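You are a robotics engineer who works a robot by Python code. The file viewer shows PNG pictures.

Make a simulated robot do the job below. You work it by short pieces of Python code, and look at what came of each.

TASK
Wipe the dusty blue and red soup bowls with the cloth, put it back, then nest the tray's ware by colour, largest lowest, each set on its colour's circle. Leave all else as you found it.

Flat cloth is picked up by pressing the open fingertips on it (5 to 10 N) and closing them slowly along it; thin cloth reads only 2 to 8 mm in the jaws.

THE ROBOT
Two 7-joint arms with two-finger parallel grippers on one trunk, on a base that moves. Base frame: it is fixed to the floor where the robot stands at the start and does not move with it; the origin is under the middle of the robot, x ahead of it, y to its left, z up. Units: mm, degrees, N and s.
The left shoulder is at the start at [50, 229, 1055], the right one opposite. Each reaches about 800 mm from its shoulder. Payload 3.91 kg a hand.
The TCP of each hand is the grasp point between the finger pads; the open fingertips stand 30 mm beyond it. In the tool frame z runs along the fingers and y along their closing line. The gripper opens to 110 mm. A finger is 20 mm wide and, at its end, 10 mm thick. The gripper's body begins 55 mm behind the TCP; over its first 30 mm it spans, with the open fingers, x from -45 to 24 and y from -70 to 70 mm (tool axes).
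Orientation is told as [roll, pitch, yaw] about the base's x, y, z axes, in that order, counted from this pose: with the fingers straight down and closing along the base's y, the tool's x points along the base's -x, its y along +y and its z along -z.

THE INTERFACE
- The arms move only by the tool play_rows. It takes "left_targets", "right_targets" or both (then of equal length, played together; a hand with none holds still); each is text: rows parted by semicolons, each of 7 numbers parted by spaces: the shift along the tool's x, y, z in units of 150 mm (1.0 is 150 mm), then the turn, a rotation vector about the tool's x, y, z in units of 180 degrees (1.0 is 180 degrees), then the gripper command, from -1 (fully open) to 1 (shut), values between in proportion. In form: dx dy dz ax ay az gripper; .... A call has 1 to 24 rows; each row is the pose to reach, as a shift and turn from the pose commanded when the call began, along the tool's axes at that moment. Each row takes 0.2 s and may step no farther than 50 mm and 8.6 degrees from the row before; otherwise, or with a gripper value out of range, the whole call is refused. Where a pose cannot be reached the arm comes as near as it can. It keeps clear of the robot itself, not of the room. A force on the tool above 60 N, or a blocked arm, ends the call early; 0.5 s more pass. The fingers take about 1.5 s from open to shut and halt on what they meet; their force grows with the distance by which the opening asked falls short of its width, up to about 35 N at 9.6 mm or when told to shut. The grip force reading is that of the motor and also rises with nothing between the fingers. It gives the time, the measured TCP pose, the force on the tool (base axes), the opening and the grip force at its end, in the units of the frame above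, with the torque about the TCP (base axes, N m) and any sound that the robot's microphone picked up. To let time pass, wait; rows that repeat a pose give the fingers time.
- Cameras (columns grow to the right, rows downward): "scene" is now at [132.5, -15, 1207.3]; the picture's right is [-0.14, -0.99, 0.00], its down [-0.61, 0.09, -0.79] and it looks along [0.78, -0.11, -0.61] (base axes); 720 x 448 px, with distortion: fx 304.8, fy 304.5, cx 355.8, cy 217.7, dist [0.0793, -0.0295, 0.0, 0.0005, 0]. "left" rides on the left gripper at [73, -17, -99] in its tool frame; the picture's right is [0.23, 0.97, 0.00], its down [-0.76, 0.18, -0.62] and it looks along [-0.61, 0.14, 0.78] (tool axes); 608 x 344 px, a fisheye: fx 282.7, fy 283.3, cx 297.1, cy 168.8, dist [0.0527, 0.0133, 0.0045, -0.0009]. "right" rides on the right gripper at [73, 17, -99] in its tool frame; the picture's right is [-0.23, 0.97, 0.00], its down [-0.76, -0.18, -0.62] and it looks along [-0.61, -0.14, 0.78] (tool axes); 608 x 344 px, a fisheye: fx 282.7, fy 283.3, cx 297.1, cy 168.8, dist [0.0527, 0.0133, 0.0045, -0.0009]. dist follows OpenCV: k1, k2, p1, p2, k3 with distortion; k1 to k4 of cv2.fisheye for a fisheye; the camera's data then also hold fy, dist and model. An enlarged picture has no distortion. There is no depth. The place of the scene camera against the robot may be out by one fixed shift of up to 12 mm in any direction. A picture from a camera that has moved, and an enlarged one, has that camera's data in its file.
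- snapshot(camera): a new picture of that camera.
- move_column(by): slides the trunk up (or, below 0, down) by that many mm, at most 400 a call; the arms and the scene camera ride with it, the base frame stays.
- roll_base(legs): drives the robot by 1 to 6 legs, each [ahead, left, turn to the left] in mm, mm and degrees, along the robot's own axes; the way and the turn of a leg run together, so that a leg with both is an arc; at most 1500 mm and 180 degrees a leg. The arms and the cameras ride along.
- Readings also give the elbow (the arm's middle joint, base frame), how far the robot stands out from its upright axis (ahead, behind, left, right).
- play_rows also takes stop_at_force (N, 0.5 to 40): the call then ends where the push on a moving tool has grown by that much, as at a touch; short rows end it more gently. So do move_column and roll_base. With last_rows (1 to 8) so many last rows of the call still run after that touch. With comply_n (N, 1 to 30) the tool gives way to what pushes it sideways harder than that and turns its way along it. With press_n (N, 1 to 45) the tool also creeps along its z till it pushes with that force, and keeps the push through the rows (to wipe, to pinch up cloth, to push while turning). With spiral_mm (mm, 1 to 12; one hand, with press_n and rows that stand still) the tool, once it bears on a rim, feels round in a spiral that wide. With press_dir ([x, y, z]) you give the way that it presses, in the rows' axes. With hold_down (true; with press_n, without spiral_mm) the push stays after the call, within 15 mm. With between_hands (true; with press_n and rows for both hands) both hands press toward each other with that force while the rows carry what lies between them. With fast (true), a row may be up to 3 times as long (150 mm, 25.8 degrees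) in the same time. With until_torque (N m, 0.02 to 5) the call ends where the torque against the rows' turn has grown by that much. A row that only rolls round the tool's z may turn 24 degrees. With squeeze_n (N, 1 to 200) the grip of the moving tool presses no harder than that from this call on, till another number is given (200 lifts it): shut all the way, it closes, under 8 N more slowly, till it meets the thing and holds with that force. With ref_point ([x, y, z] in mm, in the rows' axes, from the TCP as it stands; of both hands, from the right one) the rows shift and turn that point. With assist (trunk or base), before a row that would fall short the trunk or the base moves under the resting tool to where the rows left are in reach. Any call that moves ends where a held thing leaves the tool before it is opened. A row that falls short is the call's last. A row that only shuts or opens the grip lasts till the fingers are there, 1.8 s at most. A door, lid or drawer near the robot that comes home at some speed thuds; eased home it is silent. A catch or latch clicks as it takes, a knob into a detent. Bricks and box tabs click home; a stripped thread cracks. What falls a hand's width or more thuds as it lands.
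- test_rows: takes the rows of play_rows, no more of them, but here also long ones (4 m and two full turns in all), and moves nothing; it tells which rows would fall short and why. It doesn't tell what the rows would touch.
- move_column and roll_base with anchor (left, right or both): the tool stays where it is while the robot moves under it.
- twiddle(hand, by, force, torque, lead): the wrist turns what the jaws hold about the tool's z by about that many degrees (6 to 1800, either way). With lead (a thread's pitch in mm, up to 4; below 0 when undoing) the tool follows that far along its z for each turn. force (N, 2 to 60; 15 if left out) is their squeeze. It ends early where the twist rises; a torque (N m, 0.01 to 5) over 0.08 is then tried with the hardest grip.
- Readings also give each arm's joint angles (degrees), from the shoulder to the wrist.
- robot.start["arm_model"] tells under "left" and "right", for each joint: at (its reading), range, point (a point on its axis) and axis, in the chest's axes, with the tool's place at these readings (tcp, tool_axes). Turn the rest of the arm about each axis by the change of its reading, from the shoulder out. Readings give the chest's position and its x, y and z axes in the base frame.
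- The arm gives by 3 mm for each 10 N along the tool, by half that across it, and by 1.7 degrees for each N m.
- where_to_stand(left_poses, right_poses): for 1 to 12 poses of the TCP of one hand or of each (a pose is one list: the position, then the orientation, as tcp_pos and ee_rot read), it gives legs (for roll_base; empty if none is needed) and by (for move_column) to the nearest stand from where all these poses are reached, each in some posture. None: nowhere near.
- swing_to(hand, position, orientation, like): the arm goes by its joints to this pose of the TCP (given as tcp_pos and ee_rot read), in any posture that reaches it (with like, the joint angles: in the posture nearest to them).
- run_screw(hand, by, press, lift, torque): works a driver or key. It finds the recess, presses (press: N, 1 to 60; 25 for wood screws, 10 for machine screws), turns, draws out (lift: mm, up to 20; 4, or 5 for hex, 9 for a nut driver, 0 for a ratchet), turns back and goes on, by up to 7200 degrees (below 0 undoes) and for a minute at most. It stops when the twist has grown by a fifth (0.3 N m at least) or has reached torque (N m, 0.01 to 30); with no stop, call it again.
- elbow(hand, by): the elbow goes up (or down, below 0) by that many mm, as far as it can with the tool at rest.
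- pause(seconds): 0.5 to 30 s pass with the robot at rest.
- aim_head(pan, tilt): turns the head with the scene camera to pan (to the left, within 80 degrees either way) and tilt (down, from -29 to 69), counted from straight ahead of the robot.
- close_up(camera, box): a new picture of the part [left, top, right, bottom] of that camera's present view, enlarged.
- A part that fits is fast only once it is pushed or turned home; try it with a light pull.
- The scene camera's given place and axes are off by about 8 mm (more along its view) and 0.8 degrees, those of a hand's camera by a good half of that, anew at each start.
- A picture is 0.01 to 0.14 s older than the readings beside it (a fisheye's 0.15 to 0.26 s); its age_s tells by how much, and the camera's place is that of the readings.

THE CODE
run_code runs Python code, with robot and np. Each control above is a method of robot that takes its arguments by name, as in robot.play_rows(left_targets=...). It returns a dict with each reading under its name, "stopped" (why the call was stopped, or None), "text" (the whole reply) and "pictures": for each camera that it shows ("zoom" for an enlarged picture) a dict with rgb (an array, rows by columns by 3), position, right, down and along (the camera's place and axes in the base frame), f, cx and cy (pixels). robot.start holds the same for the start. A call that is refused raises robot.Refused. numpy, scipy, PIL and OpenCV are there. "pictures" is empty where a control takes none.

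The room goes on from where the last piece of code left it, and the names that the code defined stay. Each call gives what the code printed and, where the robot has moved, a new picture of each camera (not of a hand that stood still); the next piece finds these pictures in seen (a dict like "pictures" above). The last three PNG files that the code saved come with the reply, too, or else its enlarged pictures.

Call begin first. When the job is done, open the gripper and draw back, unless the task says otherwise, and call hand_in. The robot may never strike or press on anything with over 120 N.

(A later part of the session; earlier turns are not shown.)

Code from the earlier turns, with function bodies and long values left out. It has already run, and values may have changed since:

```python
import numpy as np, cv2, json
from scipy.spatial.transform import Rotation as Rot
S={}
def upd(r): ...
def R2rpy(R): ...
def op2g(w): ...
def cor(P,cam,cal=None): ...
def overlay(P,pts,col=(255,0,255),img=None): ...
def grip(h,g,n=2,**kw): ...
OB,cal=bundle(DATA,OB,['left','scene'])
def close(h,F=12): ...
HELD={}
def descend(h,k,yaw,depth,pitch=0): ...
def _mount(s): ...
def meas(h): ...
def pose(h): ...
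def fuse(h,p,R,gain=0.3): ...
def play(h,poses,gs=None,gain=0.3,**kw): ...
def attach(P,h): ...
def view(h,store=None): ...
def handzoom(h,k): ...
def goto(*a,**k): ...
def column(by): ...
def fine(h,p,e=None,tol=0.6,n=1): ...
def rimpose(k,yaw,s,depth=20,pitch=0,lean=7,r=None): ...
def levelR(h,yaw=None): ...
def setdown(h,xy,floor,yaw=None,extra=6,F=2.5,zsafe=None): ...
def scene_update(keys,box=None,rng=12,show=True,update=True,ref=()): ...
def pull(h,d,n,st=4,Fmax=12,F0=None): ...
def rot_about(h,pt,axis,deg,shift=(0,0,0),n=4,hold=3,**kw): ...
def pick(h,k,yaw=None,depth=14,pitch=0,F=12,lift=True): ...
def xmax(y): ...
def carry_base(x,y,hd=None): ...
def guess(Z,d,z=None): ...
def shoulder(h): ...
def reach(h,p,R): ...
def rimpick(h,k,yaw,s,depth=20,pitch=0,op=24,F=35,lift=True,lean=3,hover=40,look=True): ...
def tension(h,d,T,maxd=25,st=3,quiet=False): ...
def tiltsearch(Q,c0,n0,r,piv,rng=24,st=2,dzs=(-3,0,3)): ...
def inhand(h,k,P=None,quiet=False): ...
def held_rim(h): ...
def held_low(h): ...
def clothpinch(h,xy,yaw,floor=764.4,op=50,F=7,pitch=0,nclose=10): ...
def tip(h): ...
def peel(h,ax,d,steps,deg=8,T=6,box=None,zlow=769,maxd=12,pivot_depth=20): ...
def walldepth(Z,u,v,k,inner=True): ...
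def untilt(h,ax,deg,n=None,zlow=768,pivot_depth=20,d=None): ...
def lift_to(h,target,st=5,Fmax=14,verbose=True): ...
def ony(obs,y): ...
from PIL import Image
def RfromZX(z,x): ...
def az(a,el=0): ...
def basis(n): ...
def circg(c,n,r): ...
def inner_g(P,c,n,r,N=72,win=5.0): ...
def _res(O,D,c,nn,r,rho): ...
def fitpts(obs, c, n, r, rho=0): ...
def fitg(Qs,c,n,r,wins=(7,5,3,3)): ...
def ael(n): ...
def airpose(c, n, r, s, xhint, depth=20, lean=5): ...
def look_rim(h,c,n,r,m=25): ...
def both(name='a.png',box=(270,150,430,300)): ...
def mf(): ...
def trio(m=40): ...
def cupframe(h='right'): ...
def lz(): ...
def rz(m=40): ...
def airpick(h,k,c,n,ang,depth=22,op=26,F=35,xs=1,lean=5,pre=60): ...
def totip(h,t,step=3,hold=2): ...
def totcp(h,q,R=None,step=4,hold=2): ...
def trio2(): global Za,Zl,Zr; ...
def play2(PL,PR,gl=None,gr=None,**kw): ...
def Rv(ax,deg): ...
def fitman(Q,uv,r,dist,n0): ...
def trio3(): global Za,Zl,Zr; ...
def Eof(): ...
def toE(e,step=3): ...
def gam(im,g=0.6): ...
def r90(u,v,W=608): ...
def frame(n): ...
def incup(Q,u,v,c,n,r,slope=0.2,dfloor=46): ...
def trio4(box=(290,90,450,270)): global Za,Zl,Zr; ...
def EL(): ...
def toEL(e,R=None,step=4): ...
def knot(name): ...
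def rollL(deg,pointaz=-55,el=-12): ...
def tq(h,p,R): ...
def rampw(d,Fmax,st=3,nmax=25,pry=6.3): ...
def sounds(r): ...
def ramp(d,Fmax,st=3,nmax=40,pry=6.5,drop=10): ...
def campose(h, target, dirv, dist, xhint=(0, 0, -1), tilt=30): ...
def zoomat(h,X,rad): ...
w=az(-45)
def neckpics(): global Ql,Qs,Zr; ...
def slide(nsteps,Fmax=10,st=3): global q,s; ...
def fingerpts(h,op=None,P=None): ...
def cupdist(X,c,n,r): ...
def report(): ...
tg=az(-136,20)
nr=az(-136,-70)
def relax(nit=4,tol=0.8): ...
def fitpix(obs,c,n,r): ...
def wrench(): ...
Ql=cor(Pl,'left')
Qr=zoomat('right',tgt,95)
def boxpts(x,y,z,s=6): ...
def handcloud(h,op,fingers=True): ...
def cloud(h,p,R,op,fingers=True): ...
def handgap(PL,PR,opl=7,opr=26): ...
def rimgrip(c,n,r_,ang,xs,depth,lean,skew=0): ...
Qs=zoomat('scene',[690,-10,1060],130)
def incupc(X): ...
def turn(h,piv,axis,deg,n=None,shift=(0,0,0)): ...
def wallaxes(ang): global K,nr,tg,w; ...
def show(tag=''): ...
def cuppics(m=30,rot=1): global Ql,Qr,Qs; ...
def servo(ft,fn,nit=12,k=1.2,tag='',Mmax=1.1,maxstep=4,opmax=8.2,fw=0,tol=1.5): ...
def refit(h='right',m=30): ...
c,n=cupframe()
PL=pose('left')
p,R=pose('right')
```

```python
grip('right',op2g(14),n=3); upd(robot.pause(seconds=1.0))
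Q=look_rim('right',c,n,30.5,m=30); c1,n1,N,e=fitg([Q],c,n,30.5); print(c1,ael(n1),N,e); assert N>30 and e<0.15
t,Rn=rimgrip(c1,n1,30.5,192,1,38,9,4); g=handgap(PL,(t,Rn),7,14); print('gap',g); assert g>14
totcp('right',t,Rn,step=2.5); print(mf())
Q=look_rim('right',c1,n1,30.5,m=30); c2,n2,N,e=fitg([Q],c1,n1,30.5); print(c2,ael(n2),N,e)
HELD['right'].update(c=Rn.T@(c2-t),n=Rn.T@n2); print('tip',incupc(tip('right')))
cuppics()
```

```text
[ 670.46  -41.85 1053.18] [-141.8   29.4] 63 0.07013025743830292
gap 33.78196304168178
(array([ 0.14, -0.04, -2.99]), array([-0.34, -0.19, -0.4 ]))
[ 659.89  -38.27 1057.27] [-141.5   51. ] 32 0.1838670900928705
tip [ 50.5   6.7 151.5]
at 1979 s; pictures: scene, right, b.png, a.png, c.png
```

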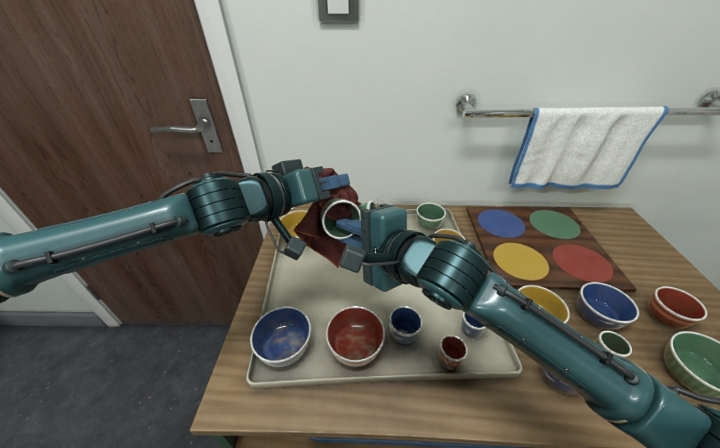

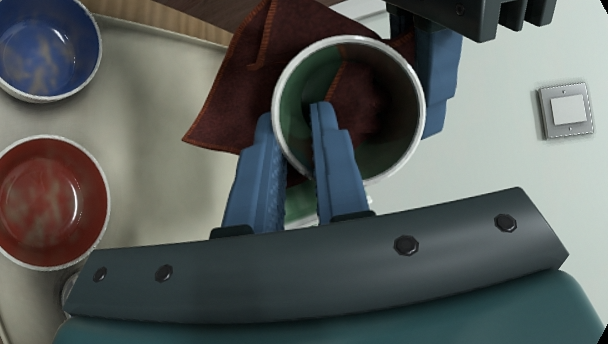

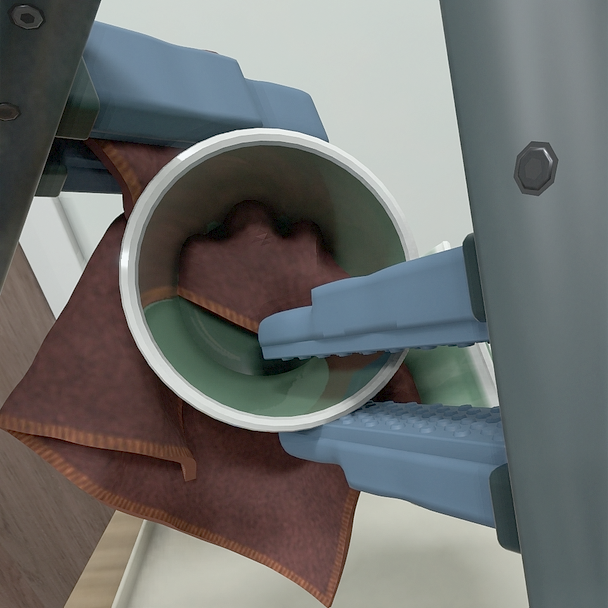

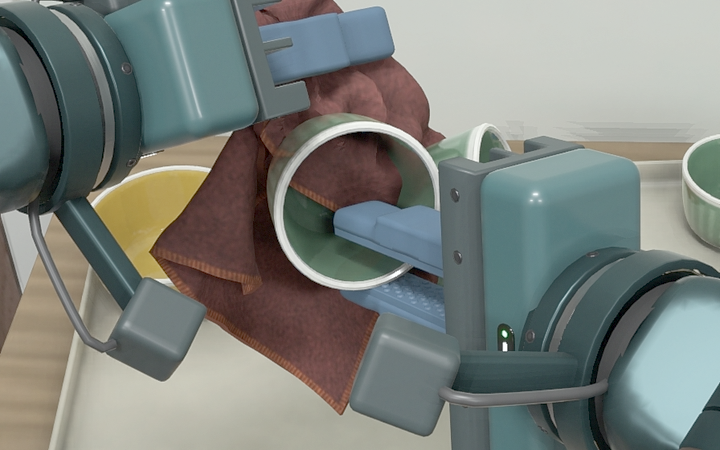

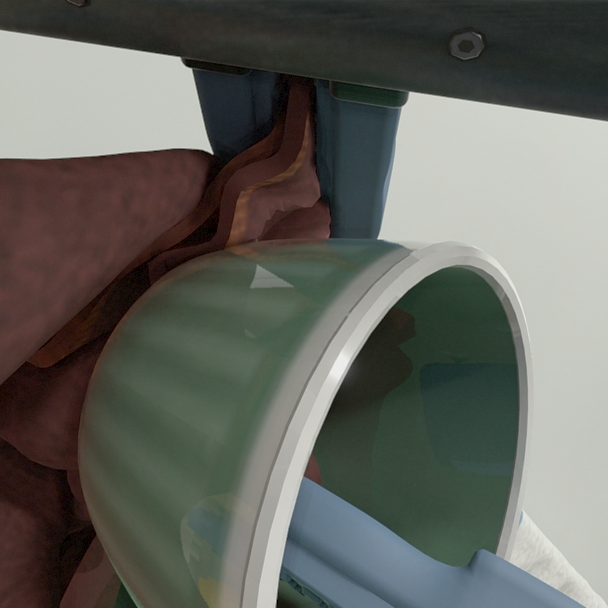

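```python
uvr=[(131,275),(140,215),(185,160),(265,137),(340,158),(390,205),(408,250),(398,365),(350,405),(275,423),(195,400),(145,345)]
uvs=[(357,126),(410,143),(432,185),(275,205),(290,155),(320,133),(282,245),(320,276),(360,284),(400,270)]
c3,n3,e=fitpix([(Qr,uvr),(Qs,uvs)],np.array([665,-33,1055.]),az(-160,38),30.5); print(c3,ael(n3),e)
c3,n3,N,e=fitg([Qr],c3,n3,30.5) if False else (c3,n3,0,0)
Q=look_rim('right',c3,n3,30.5,m=30); c4,n4,N,e=fitg([Q],c3,n3,30.5); print(c4,ael(n4),N,e)
Image.fromarray(gam(np.ascontiguousarray(np.rot90(overlay(Q,circg(c4,n4,30.5)),1)))).save('a.png')
```

```text
[ 667.37  -26.07 1039.54] [-177.2   39.3] 11.985921283997989
[ 665.46  -26.46 1047.65] [176.7  16.8] 65 0.10404752183364607
at 1979 s; pictures: a.png
```

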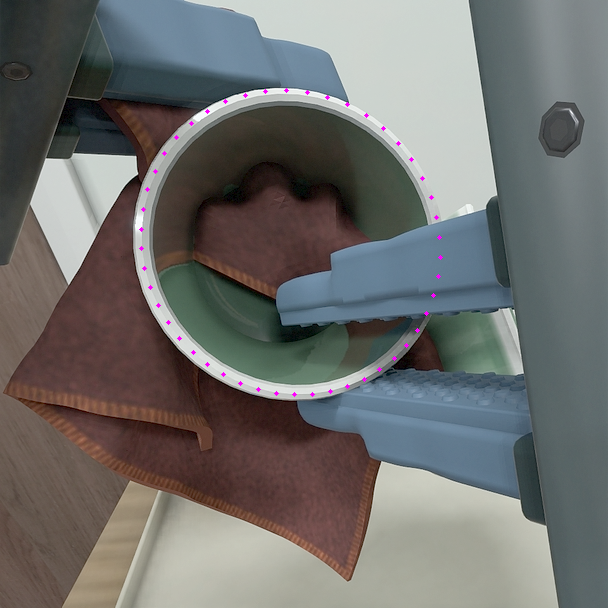

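```python
Qlc=cor(Ql,'left')
uvl=[(607-u_,607-v_) for u_,v_ in [(450,250),(490,275),(518,330),(527,410),(522,480),(400,275),(350,335),(305,420),(275,510),(260,590)]]
uvr2=[(607-0,0)]
def r90inv(uv): return [(607-v_,u_) for u_,v_ in uv]
c3,n3,e=fitpix([(Qr,[r90(*x) for x in uvr]),(Qs,uvs),(Qlc,uvl)],np.array([665,-30,1052.]),az(-165,33),30.5); print(c3,ael(n3),e)
p,R=pose('right'); HELD['right'].update(c=R.T@(c3-p),n=R.T@n3)
print('inner tip',incupc(p+R@[0,-7,30]),incupc(p+R@[0,7,30]),'dir',ael(-R[:,2]))
```

```text
[ 668.62  -27.28 1048.48] [-164.3   24.3] 4.574688961505476
inner tip [ 27.8  32.  179.7] [ 27.5  18.  176.7] dir [-139.7   19.8]
at 1979 s; pictures: none, as the robot has not moved
```

```python
grip('right',op2g(28),n=3); upd(robot.pause(seconds=3.0))
def fit2(c,n,r_,cams=('right','left'),m=30):
    Qs_=[]
    for h in cams:
        Qs_.append(zoomat('scene',c,r_+m) if h=='scene' else look_rim(h,c,n,r_,m=m))
    c1,n1,N,e=fitg(Qs_,c,n,r_,wins=(14,10,7,5,3)); print('fit',c1,ael(n1),N,'%.2f'%e); return c1,n1,Qs_
c4,n4,QQ=fit2(c3,n3,30.5)
for Q,nm in zip(QQ,'ab'): Image.fromarray(gam(overlay(Q,circg(c4,n4,30.5)))).save(nm+'.png')
```

```text
fit [ 665.99  -29.18 1045.94] [-167.7   21.2] 95 0.19
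at 1983 s; pictures: scene, right, a.png, b.png
```

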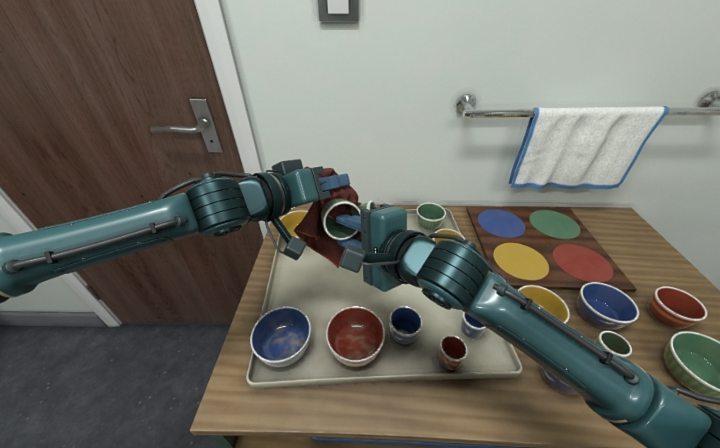

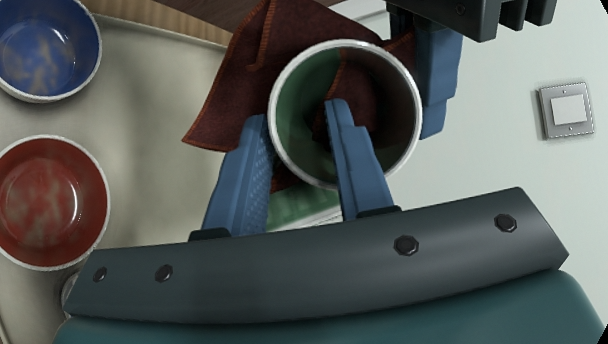

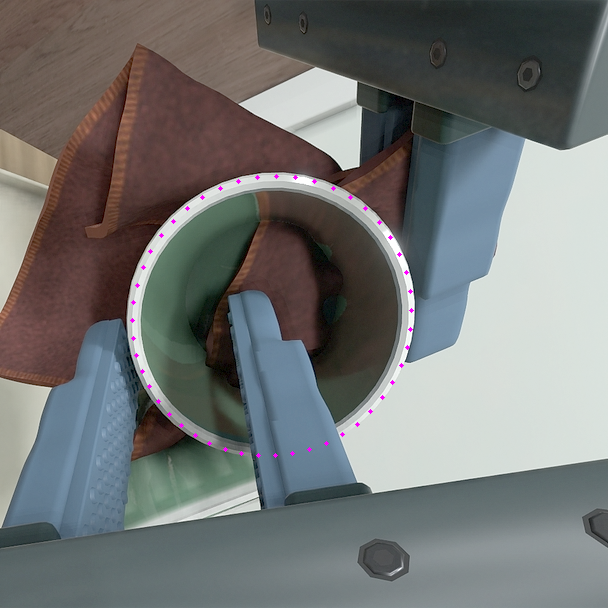

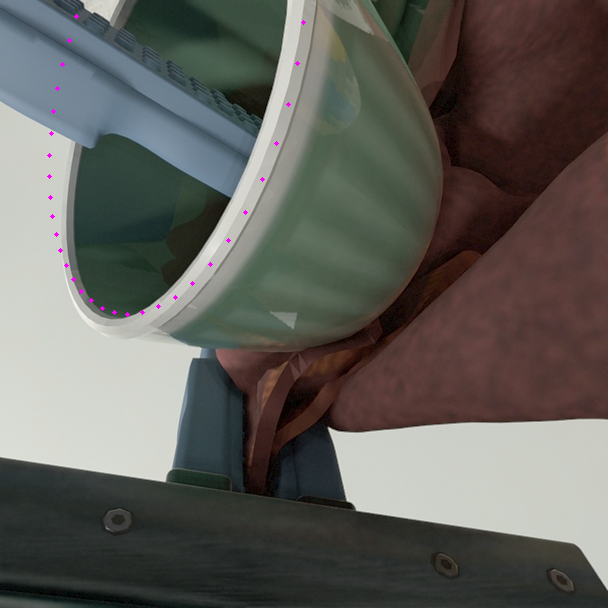

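```python
p,R=pose('right')
for sk in (0,8,15,22):
    t,Rn=rimgrip(c4,n4,30.5,190,1,38,9,sk); print(sk,t-p,np.degrees(Rot.from_matrix(R.T@Rn).as_rotvec()),handgap(PL,(t,Rn),7,24), tq('right',t,Rn))
```

```text
0 [ 0.52 16.74 -7.48] [-12.62 -26.44   5.18] 4.644949104545999 every row is in reach
8 [ 0.85 15.26 -7.75] [-12.89 -18.47   4.27] 14.739244464238872 every row is in reach
15 [ 1.31 14.03 -8.02] [-13.09 -11.51   3.47] 25.616923141072377 every row is in reach
22 [ 1.9  12.86 -8.32] [-13.26  -4.54   2.66] 37.43444299876508 every row is in reach
at 1983 s; pictures: scene
```

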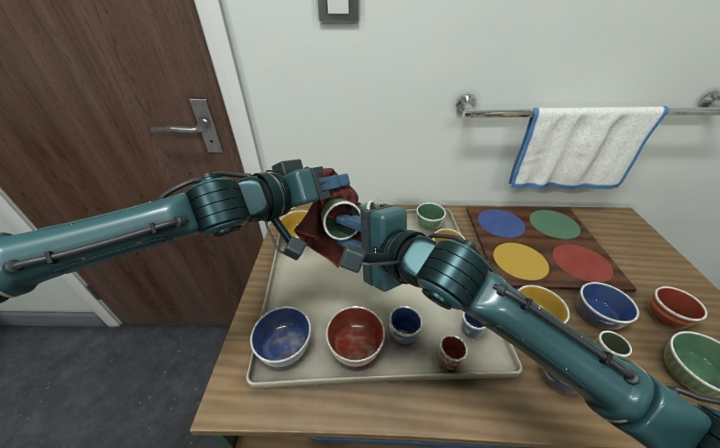

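```python
t,Rn=rimgrip(c4,n4,30.5,190,1,38,9,11); totcp('right',t,Rn,step=2.5); upd(robot.pause(seconds=2.0)); print(mf())
c5,n5,QQ=fit2(c4,n4,30.5)
p,R=pose('right'); HELD['right'].update(c=R.T@(c5-p),n=R.T@n5)
print('tips',incupc(p+R@[0,-14,30]),incupc(p+R@[0,14,30]),'dir',ael(-R[:,2]))
for Q,nm in zip(QQ,'ab'): Image.fromarray(gam(overlay(Q,circg(c5,n5,30.5)))).save(nm+'.png')
```

```text
(array([-0.12,  0.05, -3.15]), array([0.1 , 0.  , 0.07]))
fit [ 665.65  -28.73 1045.05] [-162.4   19.1] 100 0.27
tips [  38.6   38.  -168.6] [  34.8   10.2 -167.8] dir [-158.2   10.3]
at 1988 s; pictures: scene, right, a.png, b.png
```

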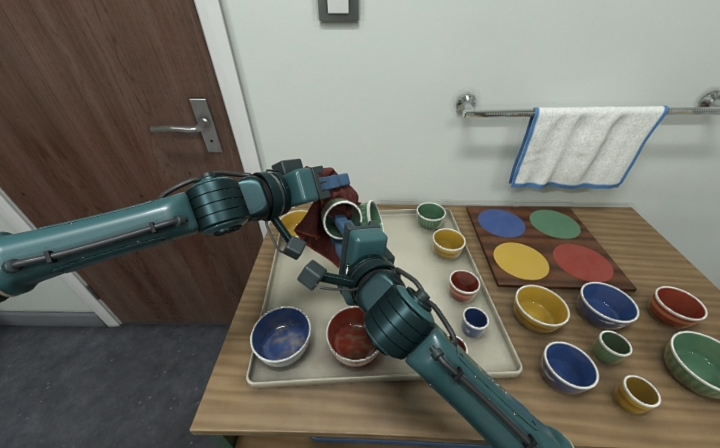

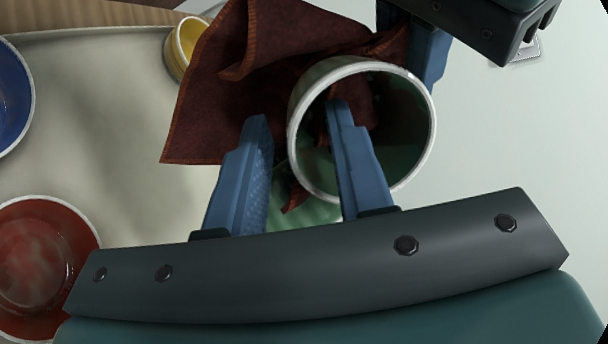

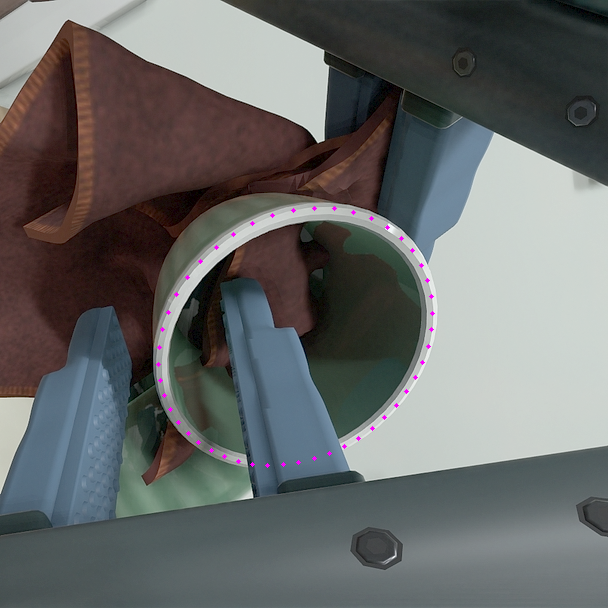

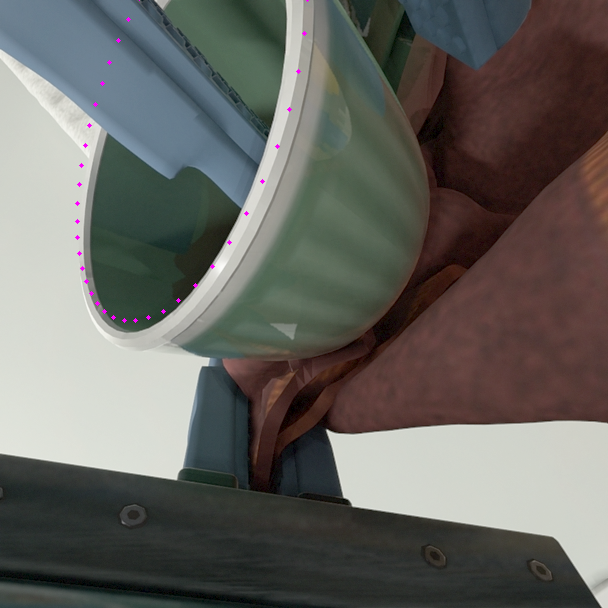

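```python
close('right',35); refit(); print('tip',incupc(tip('right')),ael(cupframe()[1]))
wallaxes(10); show()
pl,Rl=pose('left'); piv=pl+Rl@[16,0,0]
p,R=pose('right'); c,n=cupframe()
for a_,b_ in ((20,0),(20,10),(25,15)):
    ax=np.cross(n,[0,0,1.]); ax/=np.linalg.norm(ax); Q_=Rv([0,0,1],a_)@Rv(ax,b_); PR=(piv+Q_@(p-piv),Q_@R); c_=piv+Q_@(c-piv); n_=Q_@n; g=[]
    for s_ in (0,20,40,60,75):
        upv,side=frame(n_); PL_=(pl+s_*(n_+0.25*upv),Rl); g.append((round(float(handgap(PL_,PR,7,7))),round(float(cupdist(cloud('left',*PL_,7),c_,n_,30.5)[0].min()))))
    print(a_,b_,ael(n_),g)
```

```text
right p=[661.3, -27.7, 1015.3] rot=[79.2, 11.6, -70.1] F=[0.4, 0.2, 0.8] open=5.1 gf=34.8
refit shift 1.2 tilt 3.1 59 0.06
tip [  38.1   23.1 -169.7] [-159.2   20. ]
 ft 0.7 fn 0.7 fw 0.5 pry 0.01 piv 0.01 spin -0.03 op 6.7 5.1 cupgap 14.8 handgap 22 clamp dep 60.3 rad 41.8
20 0 [-139.2   20. ] [(49, 16), (40, 18), (25, 20), (6, 21), (3, 22)]
20 10 [-139.2   30. ] [(42, 17), (31, 20), (31, 21), (13, 24), (0, 25)]
25 15 [-134.2   35. ] [(46, 16), (34, 18), (33, 19), (27, 24), (13, 27)]
at 1990 s; pictures: scene, right, 2310_zoom.png
```

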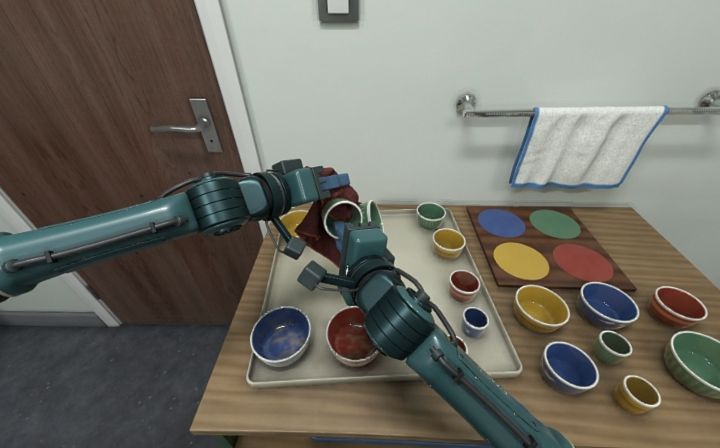

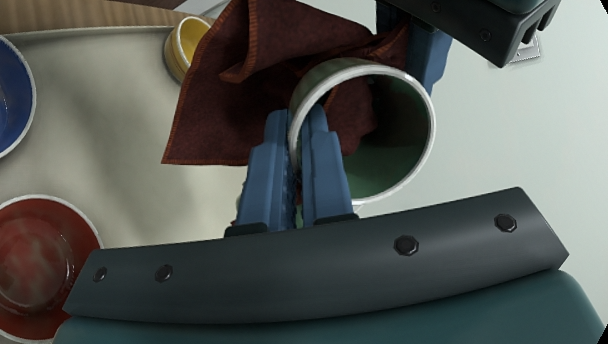

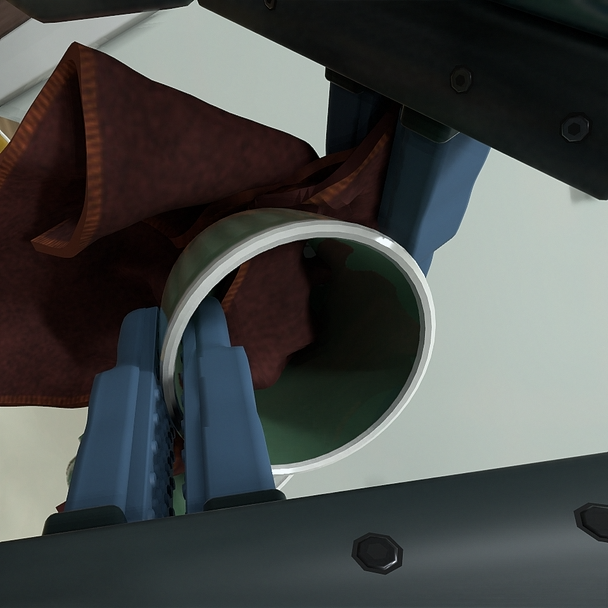

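```python
ax=np.cross(n,[0,0,1.]); ax/=np.linalg.norm(ax); Q_=Rv([0,0,1],28)@Rv(ax,13); rv=Rot.from_matrix(Q_).as_rotvec(); 
turn('right',piv,rv/np.linalg.norm(rv),np.degrees(np.linalg.norm(rv))); wallaxes(10); show()
ok=servo(5,5,nit=5,tag='a',opmax=6.8) and servo(9,6,nit=6,tag='b',opmax=6.8)
refit(); cuppics()
```

```text
ft 0.2 fn -0.6 fw 0.7 pry 0.04 piv 0.00 spin 0.02 op 6.7 5.0 cupgap 15.1 handgap 50 clamp dep 57.0 rad 41.4
a ft 0.2 fn -0.9 fw 1.1 pry 0.02 piv -0.01 spin 0.04 op 6.7 5.0 cupgap 15.2 handgap 50 clamp dep 57.0 rad 41.4
a ft 0.3 fn 1.6 fw 1.5 pry -0.01 piv -0.04 spin -0.01 op 6.7 5.1 cupgap 17.3 handgap 49 clamp dep 55.9 rad 43.8
a ft 1.0 fn 3.7 fw 1.0 pry -0.06 piv -0.00 spin -0.00 op 6.7 5.1 cupgap 19.3 handgap 49 clamp dep 54.3 rad 46.0
a ft 3.4 fn 3.8 fw 1.1 pry -0.21 piv 0.02 spin 0.01 op 6.7 5.1 cupgap 20.7 handgap 46 clamp dep 52.8 rad 47.7
a ft 4.1 fn 5.3 fw 0.5 pry -0.24 piv -0.03 spin 0.04 op 6.7 5.1 cupgap 21.2 handgap 47 clamp dep 51.8 rad 48.2
b ft 3.9 fn 5.5 fw 0.6 pry -0.23 piv -0.01 spin 0.03 op 6.7 5.1 cupgap 21.2 handgap 47 clamp dep 51.8 rad 48.3
b ft 7.4 fn 4.5 fw 0.3 pry -0.37 piv -0.01 spin 0.05 op 6.8 5.1 cupgap 20.9 handgap 43 clamp dep 48.4 rad 48.7
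b ft 8.0 fn 6.2 fw -0.2 pry -0.44 piv -0.04 spin 0.05 op 6.8 5.1 cupgap 22.1 handgap 43 clamp dep 48.5 rad 49.9
refit shift 0.1 tilt 0.2 59 0.05
at 2006 s; pictures: scene, right, left, b.png, a.png, c.png
```

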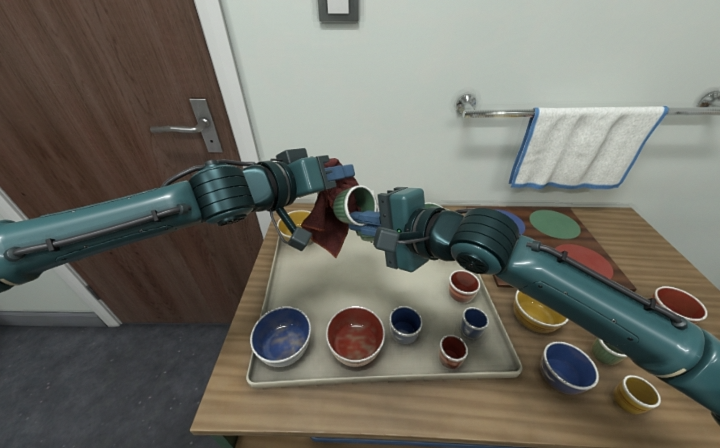

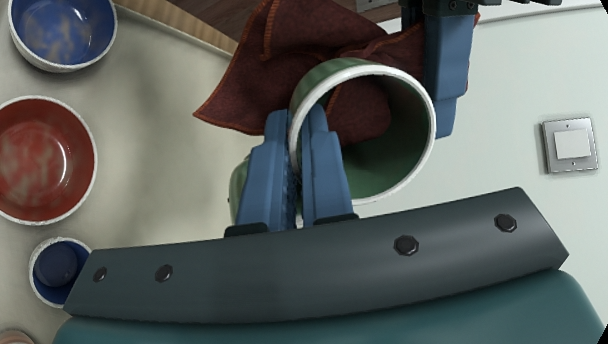

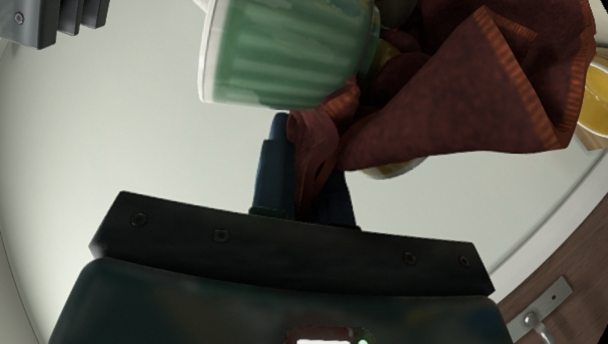

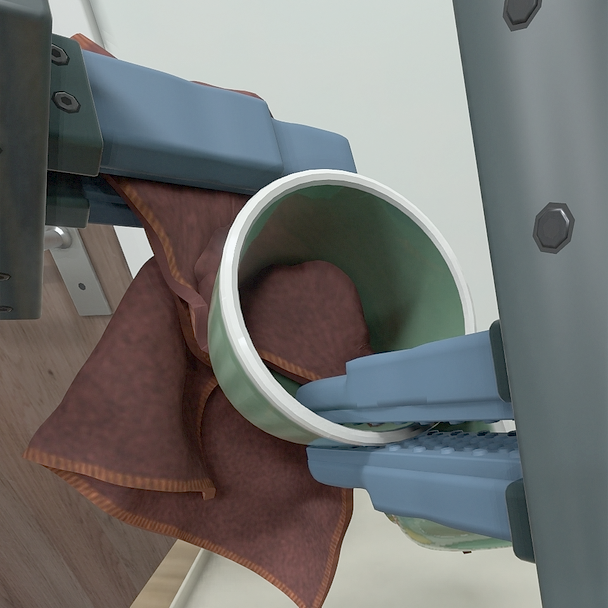

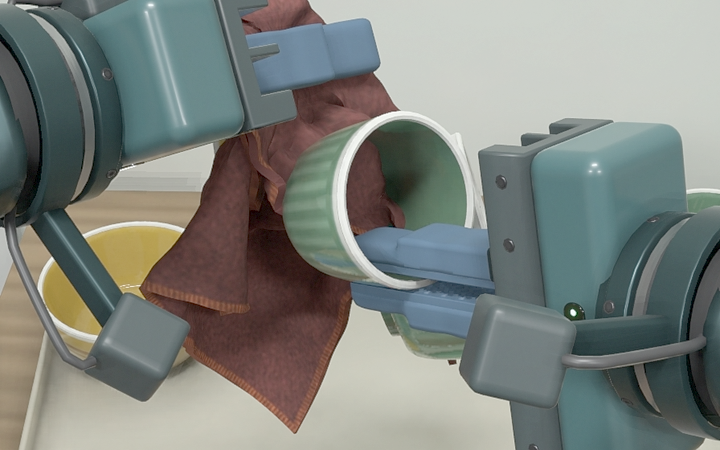

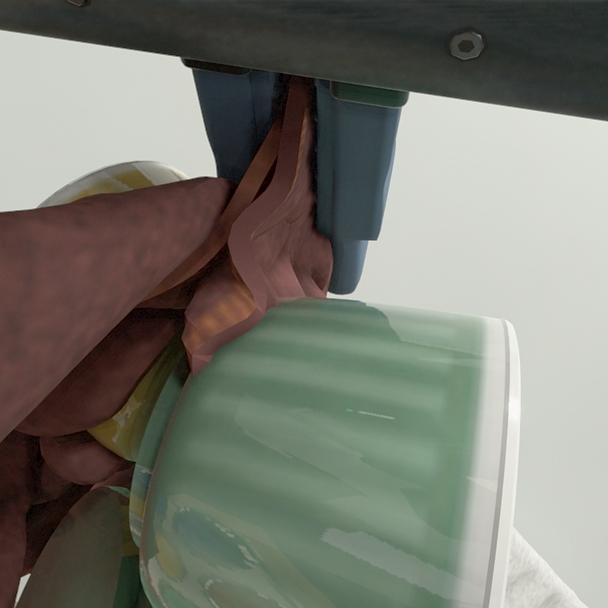

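```python
ok=servo(12,7,nit=6,tag='a',opmax=6.8) and servo(16,8,nit=7,tag='b',opmax=6.8)
refit(); cuppics()
```

```text
a ft 8.0 fn 6.1 fw 0.0 pry -0.45 piv -0.05 spin 0.06 op 6.8 5.1 cupgap 22.3 handgap 43 clamp dep 48.5 rad 49.9
a ft 9.7 fn 6.2 fw 0.0 pry -0.57 piv -0.04 spin 0.05 op 6.8 5.1 cupgap 19.7 handgap 41 clamp dep 47.9 rad 47.5
a ft 11.1 fn 6.9 fw 0.6 pry -0.58 piv -0.05 spin 0.04 op 7.0 5.1 cupgap 20.9 handgap 43 clamp dep 46.7 rad 48.8
b ft 11.2 fn 6.8 fw 0.8 pry -0.59 piv -0.01 spin 0.00 op 7.0 5.1 cupgap 21.0 handgap 43 clamp dep 46.6 rad 48.8
b ft 12.2 fn 8.1 fw -0.1 pry -0.67 piv -0.04 spin 0.01 op 7.0 5.2 cupgap 23.0 handgap 42 clamp dep 45.4 rad 51.0
b ft 13.8 fn 7.0 fw 0.2 pry -0.71 piv 0.00 spin 0.00 op 7.1 5.2 cupgap 22.4 handgap 39 clamp dep 43.0 rad 50.9
b ft 14.6 fn 7.1 fw -0.2 pry -0.80 piv -0.00 spin -0.01 op 7.0 5.4 cupgap 22.3 handgap 38 clamp dep 41.5 rad 51.2
b ft 15.0 fn 7.9 fw 0.3 pry -0.74 piv -0.02 spin -0.00 op 7.1 5.4 cupgap 21.7 handgap 37 clamp dep 39.8 rad 50.8
refit shift 0.7 tilt 0.7 60 0.06
at 2017 s; pictures: scene, right, left, b.png, a.png, c.png
```

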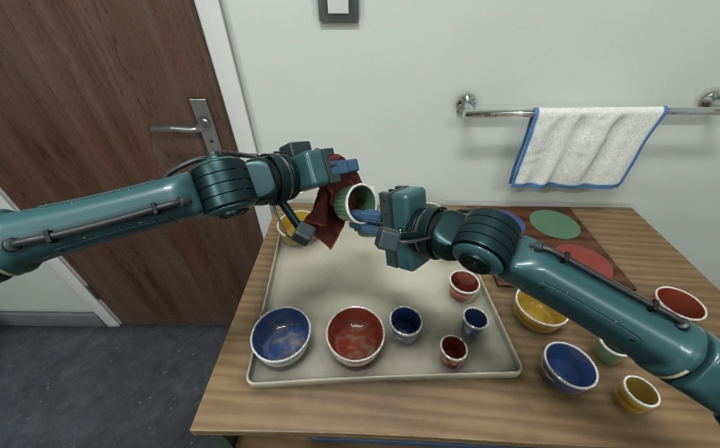

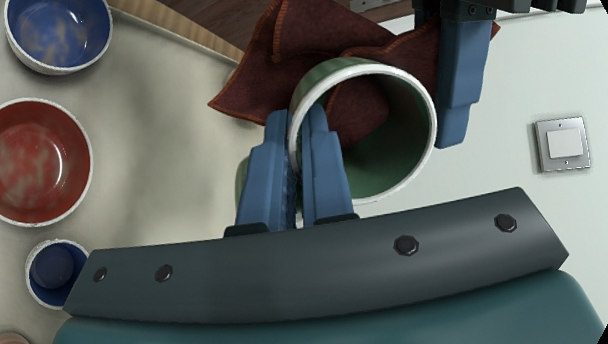

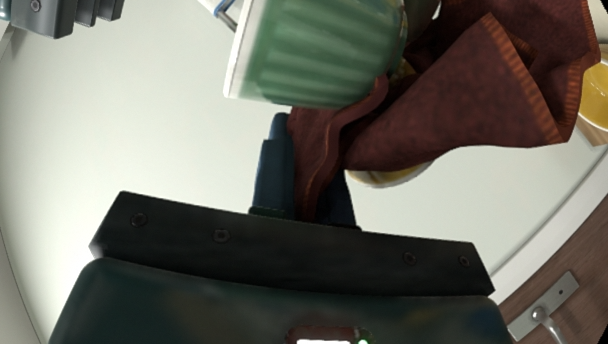

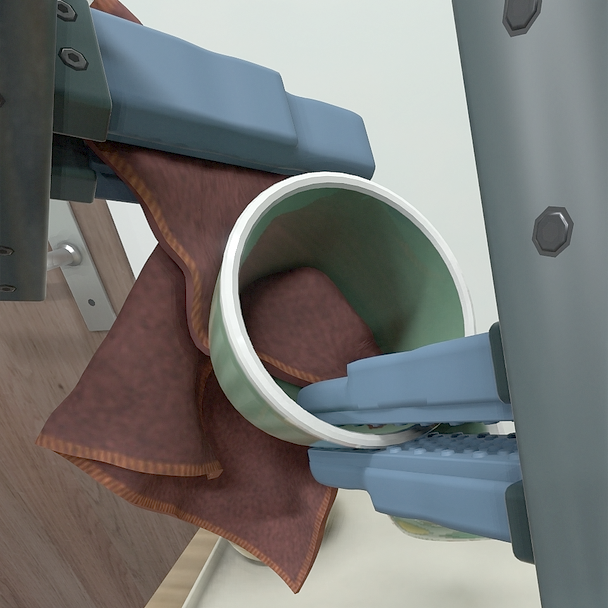

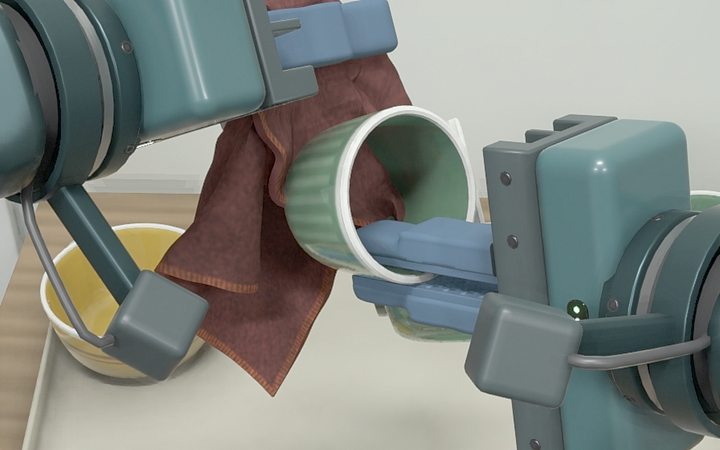

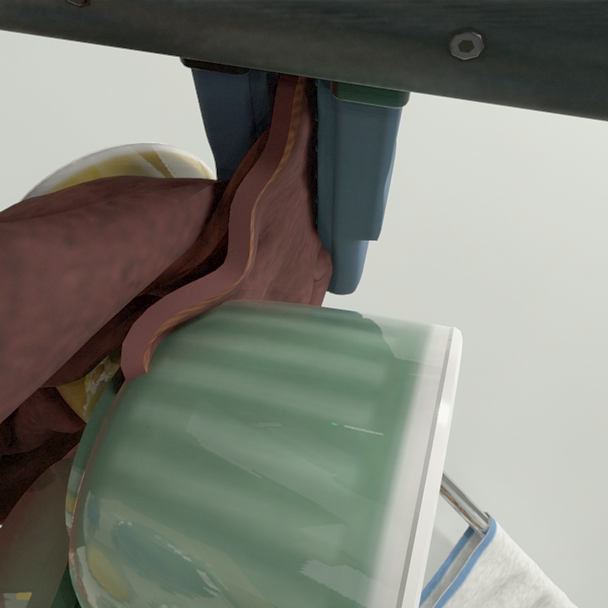

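```python
servo(0,0,nit=8,k=1.3,maxstep=9,opmax=10,tag='relax')
c,n=cupframe(); print(c,ael(n)); print(pose('right')[0],R2rpy(pose('right')[1]),S['right_joint angles'])
print(pose('left')[0],R2rpy(pose('left')[1]),S['left_joint angles'])
cuppics()
```

```text
relax ft 15.1 fn 7.7 fw 0.2 pry -0.77 piv 0.04 spin 0.02 op 7.0 5.4 cupgap 22.0 handgap 37 clamp dep 40.5 rad 50.8
relax ft 10.9 fn 4.6 fw 0.9 pry -0.54 piv 0.08 spin -0.02 op 7.0 4.9 cupgap 22.9 handgap 38 clamp dep 41.7 rad 51.8
relax ft 6.5 fn 2.8 fw 1.0 pry -0.31 piv 0.03 spin -0.00 op 7.0 4.8 cupgap 21.9 handgap 39 clamp dep 44.2 rad 50.5
relax ft 1.8 fn -1.1 fw 0.4 pry -0.03 piv -0.02 spin 0.04 op 6.6 4.8 cupgap 20.8 handgap 43 clamp dep 51.7 rad 48.3
relax ft 0.9 fn 1.3 fw 0.1 pry -0.06 piv -0.01 spin 0.02 op 6.5 4.8 cupgap 22.4 handgap 43 clamp dep 52.5 rad 49.7
relax ft 0.9 fn -0.7 fw 0.1 pry -0.02 piv -0.02 spin 0.00 op 6.5 4.8 cupgap 21.0 handgap 43 clamp dep 53.6 rad 48.4
[ 678.76  -58.53 1059.91] [-131.6   32.2]
[ 671.5   -62.   1031.86] [ 66.13  11.   -44.89] [43.1, 34.3, -55.2, 112.9, 39.9, -41.3, 119.2]
[ 739.44  -16.   1080.81] [-65.07 -52.29  24.67] [69.3, 41.6, -80.0, 103.6, 28.7, -21.5, 82.5]
at 2027 s; pictures: scene, right, left, b.png, a.png, c.png
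```

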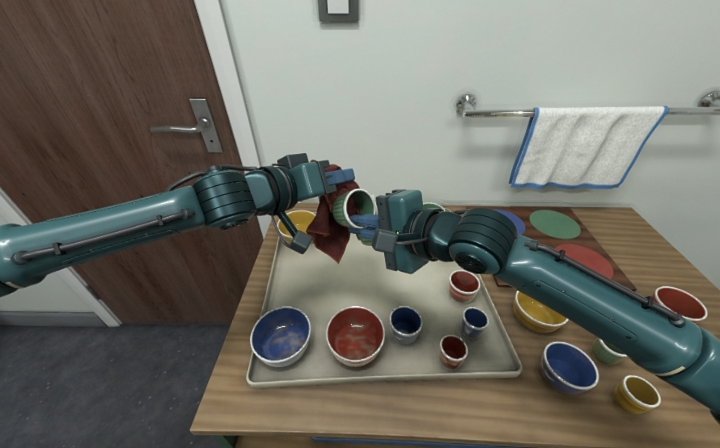

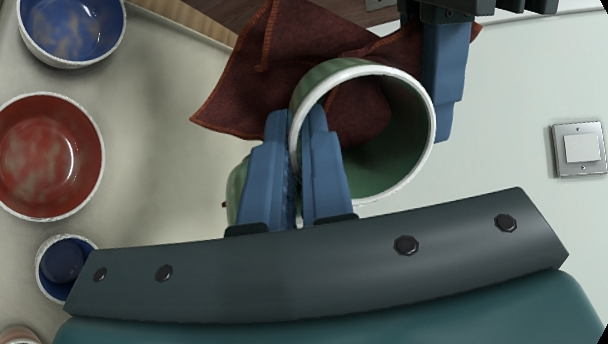

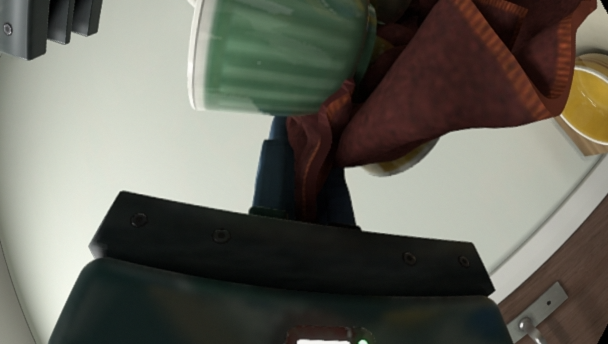

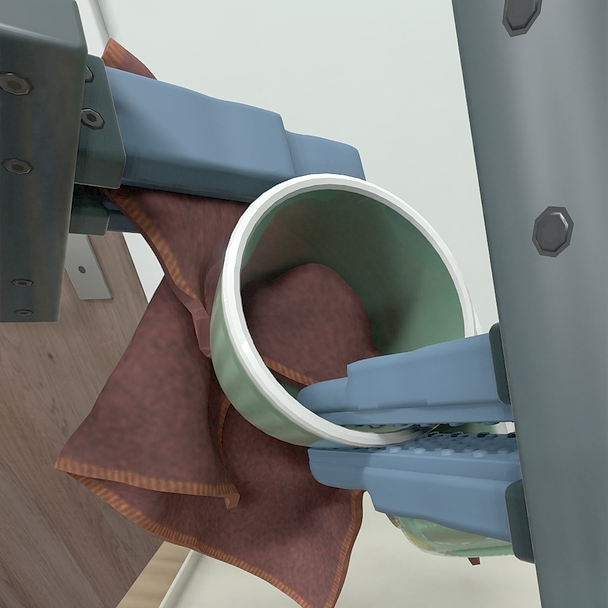

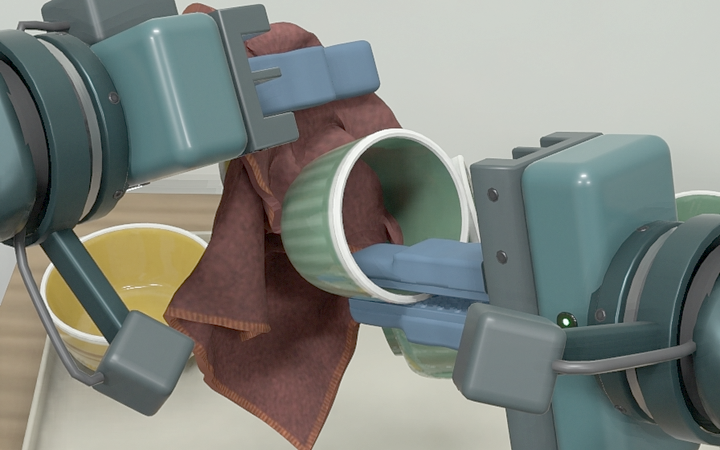

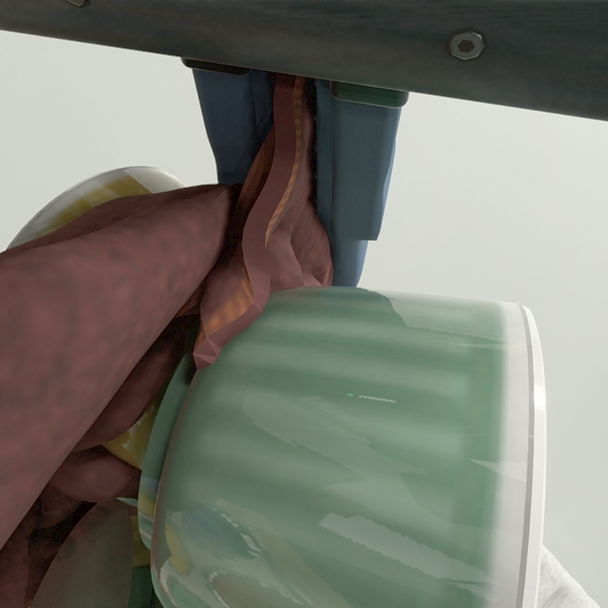

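```python
pl,Rl=pose('left'); c,n=cupframe(); upv,side=frame(n)
for i in range(7):
    pl,Rl=pose('left'); d=(-n*4.5-upv*3.0) if i<4 else (-n*1.0-upv*5.0)
    g=cupdist(cloud('left',pl+d,Rl,7),c,n,30.5)[0].min()
    if g<6: print('gap',g); break
    play('left',[(pl+d,Rl)]*2,gain=0); f,M=show(str(i)); print('   f',f,'left',S.get('left_mean force'))
    if np.linalg.norm(f)>6: break
cuppics()
```

```text
0 ft -0.0 fn -0.6 fw 0.3 pry 0.07 piv -0.05 spin -0.00 op 6.5 4.8 cupgap 18.7 handgap 46 clamp dep 57.5 rad 45.4
   f [-0.57 -0.03 -0.43] left [0.38, 0.23, -2.27]
1 ft -0.4 fn -0.8 fw 0.2 pry 0.06 piv -0.00 spin 0.06 op 6.5 4.8 cupgap 17.7 handgap 51 clamp dep 62.8 rad 43.3
   f [-0.4   0.04 -0.87] left [0.32, 0.21, -2.16]
2 ft -0.6 fn -1.2 fw -0.1 pry 0.04 piv 0.05 spin 0.04 op 6.5 4.8 cupgap 15.2 handgap 50 clamp dep 67.0 rad 40.4
   f [-0.39 -0.19 -1.32] left [0.46, 0.06, -1.79]
3 ft -1.9 fn -0.4 fw -0.5 pry 0.15 piv -0.01 spin 0.04 op 6.5 4.8 cupgap 10.8 handgap 46 clamp dep 68.8 rad 36.0
   f [ 0.95  0.59 -1.66] left [-0.92, -0.55, -0.83]
4 ft -2.1 fn -1.3 fw -0.5 pry 0.16 piv -0.04 spin 0.07 op 6.5 4.8 cupgap 6.2 handgap 42 clamp dep 69.3 rad 31.8
   f [ 0.55  0.34 -2.48] left [-0.42, -0.48, 0.04]
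gap 3.7942864767813997
at 2036 s; pictures: scene, left, b.png, a.png, c.png
```

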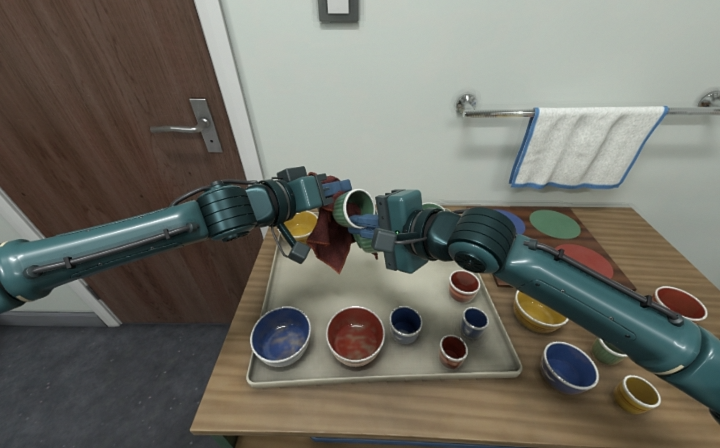

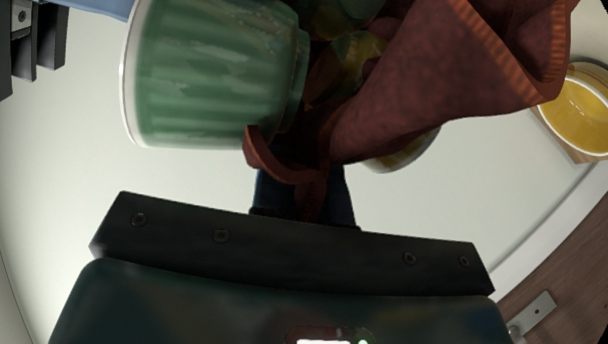

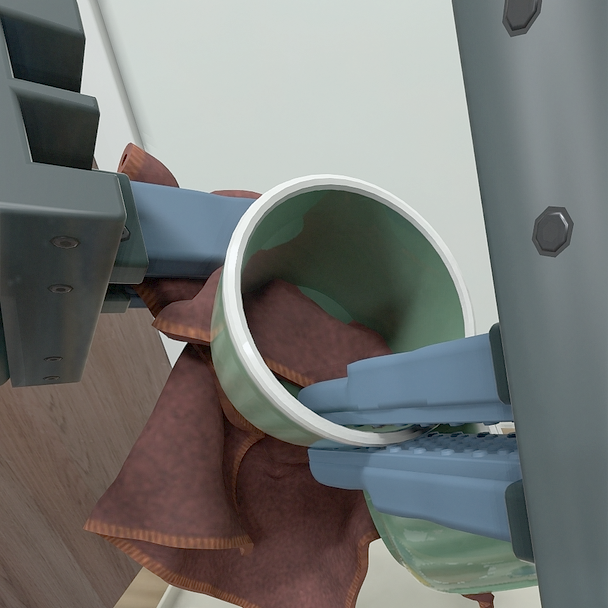

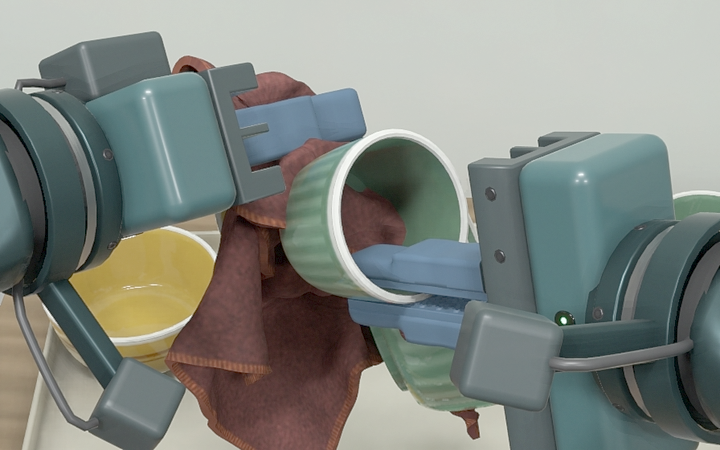

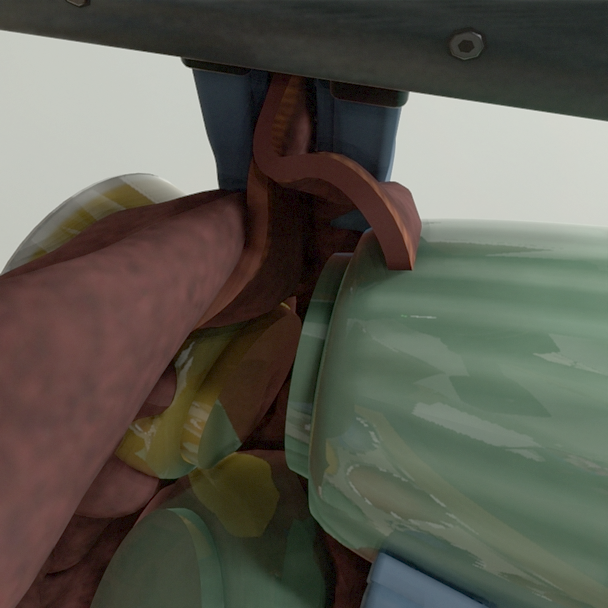

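```python
pl,Rl=pose('left')
# step a little back from the cup first so the opening finger does not touch it
totcp('left',pl-n*3+upv*3,Rl,step=3); pl,Rl=pose('left')
gs=[op2g(x) for x in np.linspace(0,16,12)]
r=play('left',[(pl,Rl)]*12,gs=gs,gain=0); print(r['stopped'],sounds(r)); upd(robot.pause(seconds=1.5)); f,M=show(); print(f,S.get('left_mean force'))
cuppics()
```

```text
None []
 ft -2.0 fn -1.9 fw -0.1 pry 0.10 piv 0.01 spin 0.08 op 15.9 4.9 cupgap 12.0 handgap 48 clamp dep 72.9 rad 36.9
[-0.14  0.26 -2.71] [-0.18, 0.2, 0.08]
at 2043 s; pictures: scene, left, b.png, a.png, c.png
```

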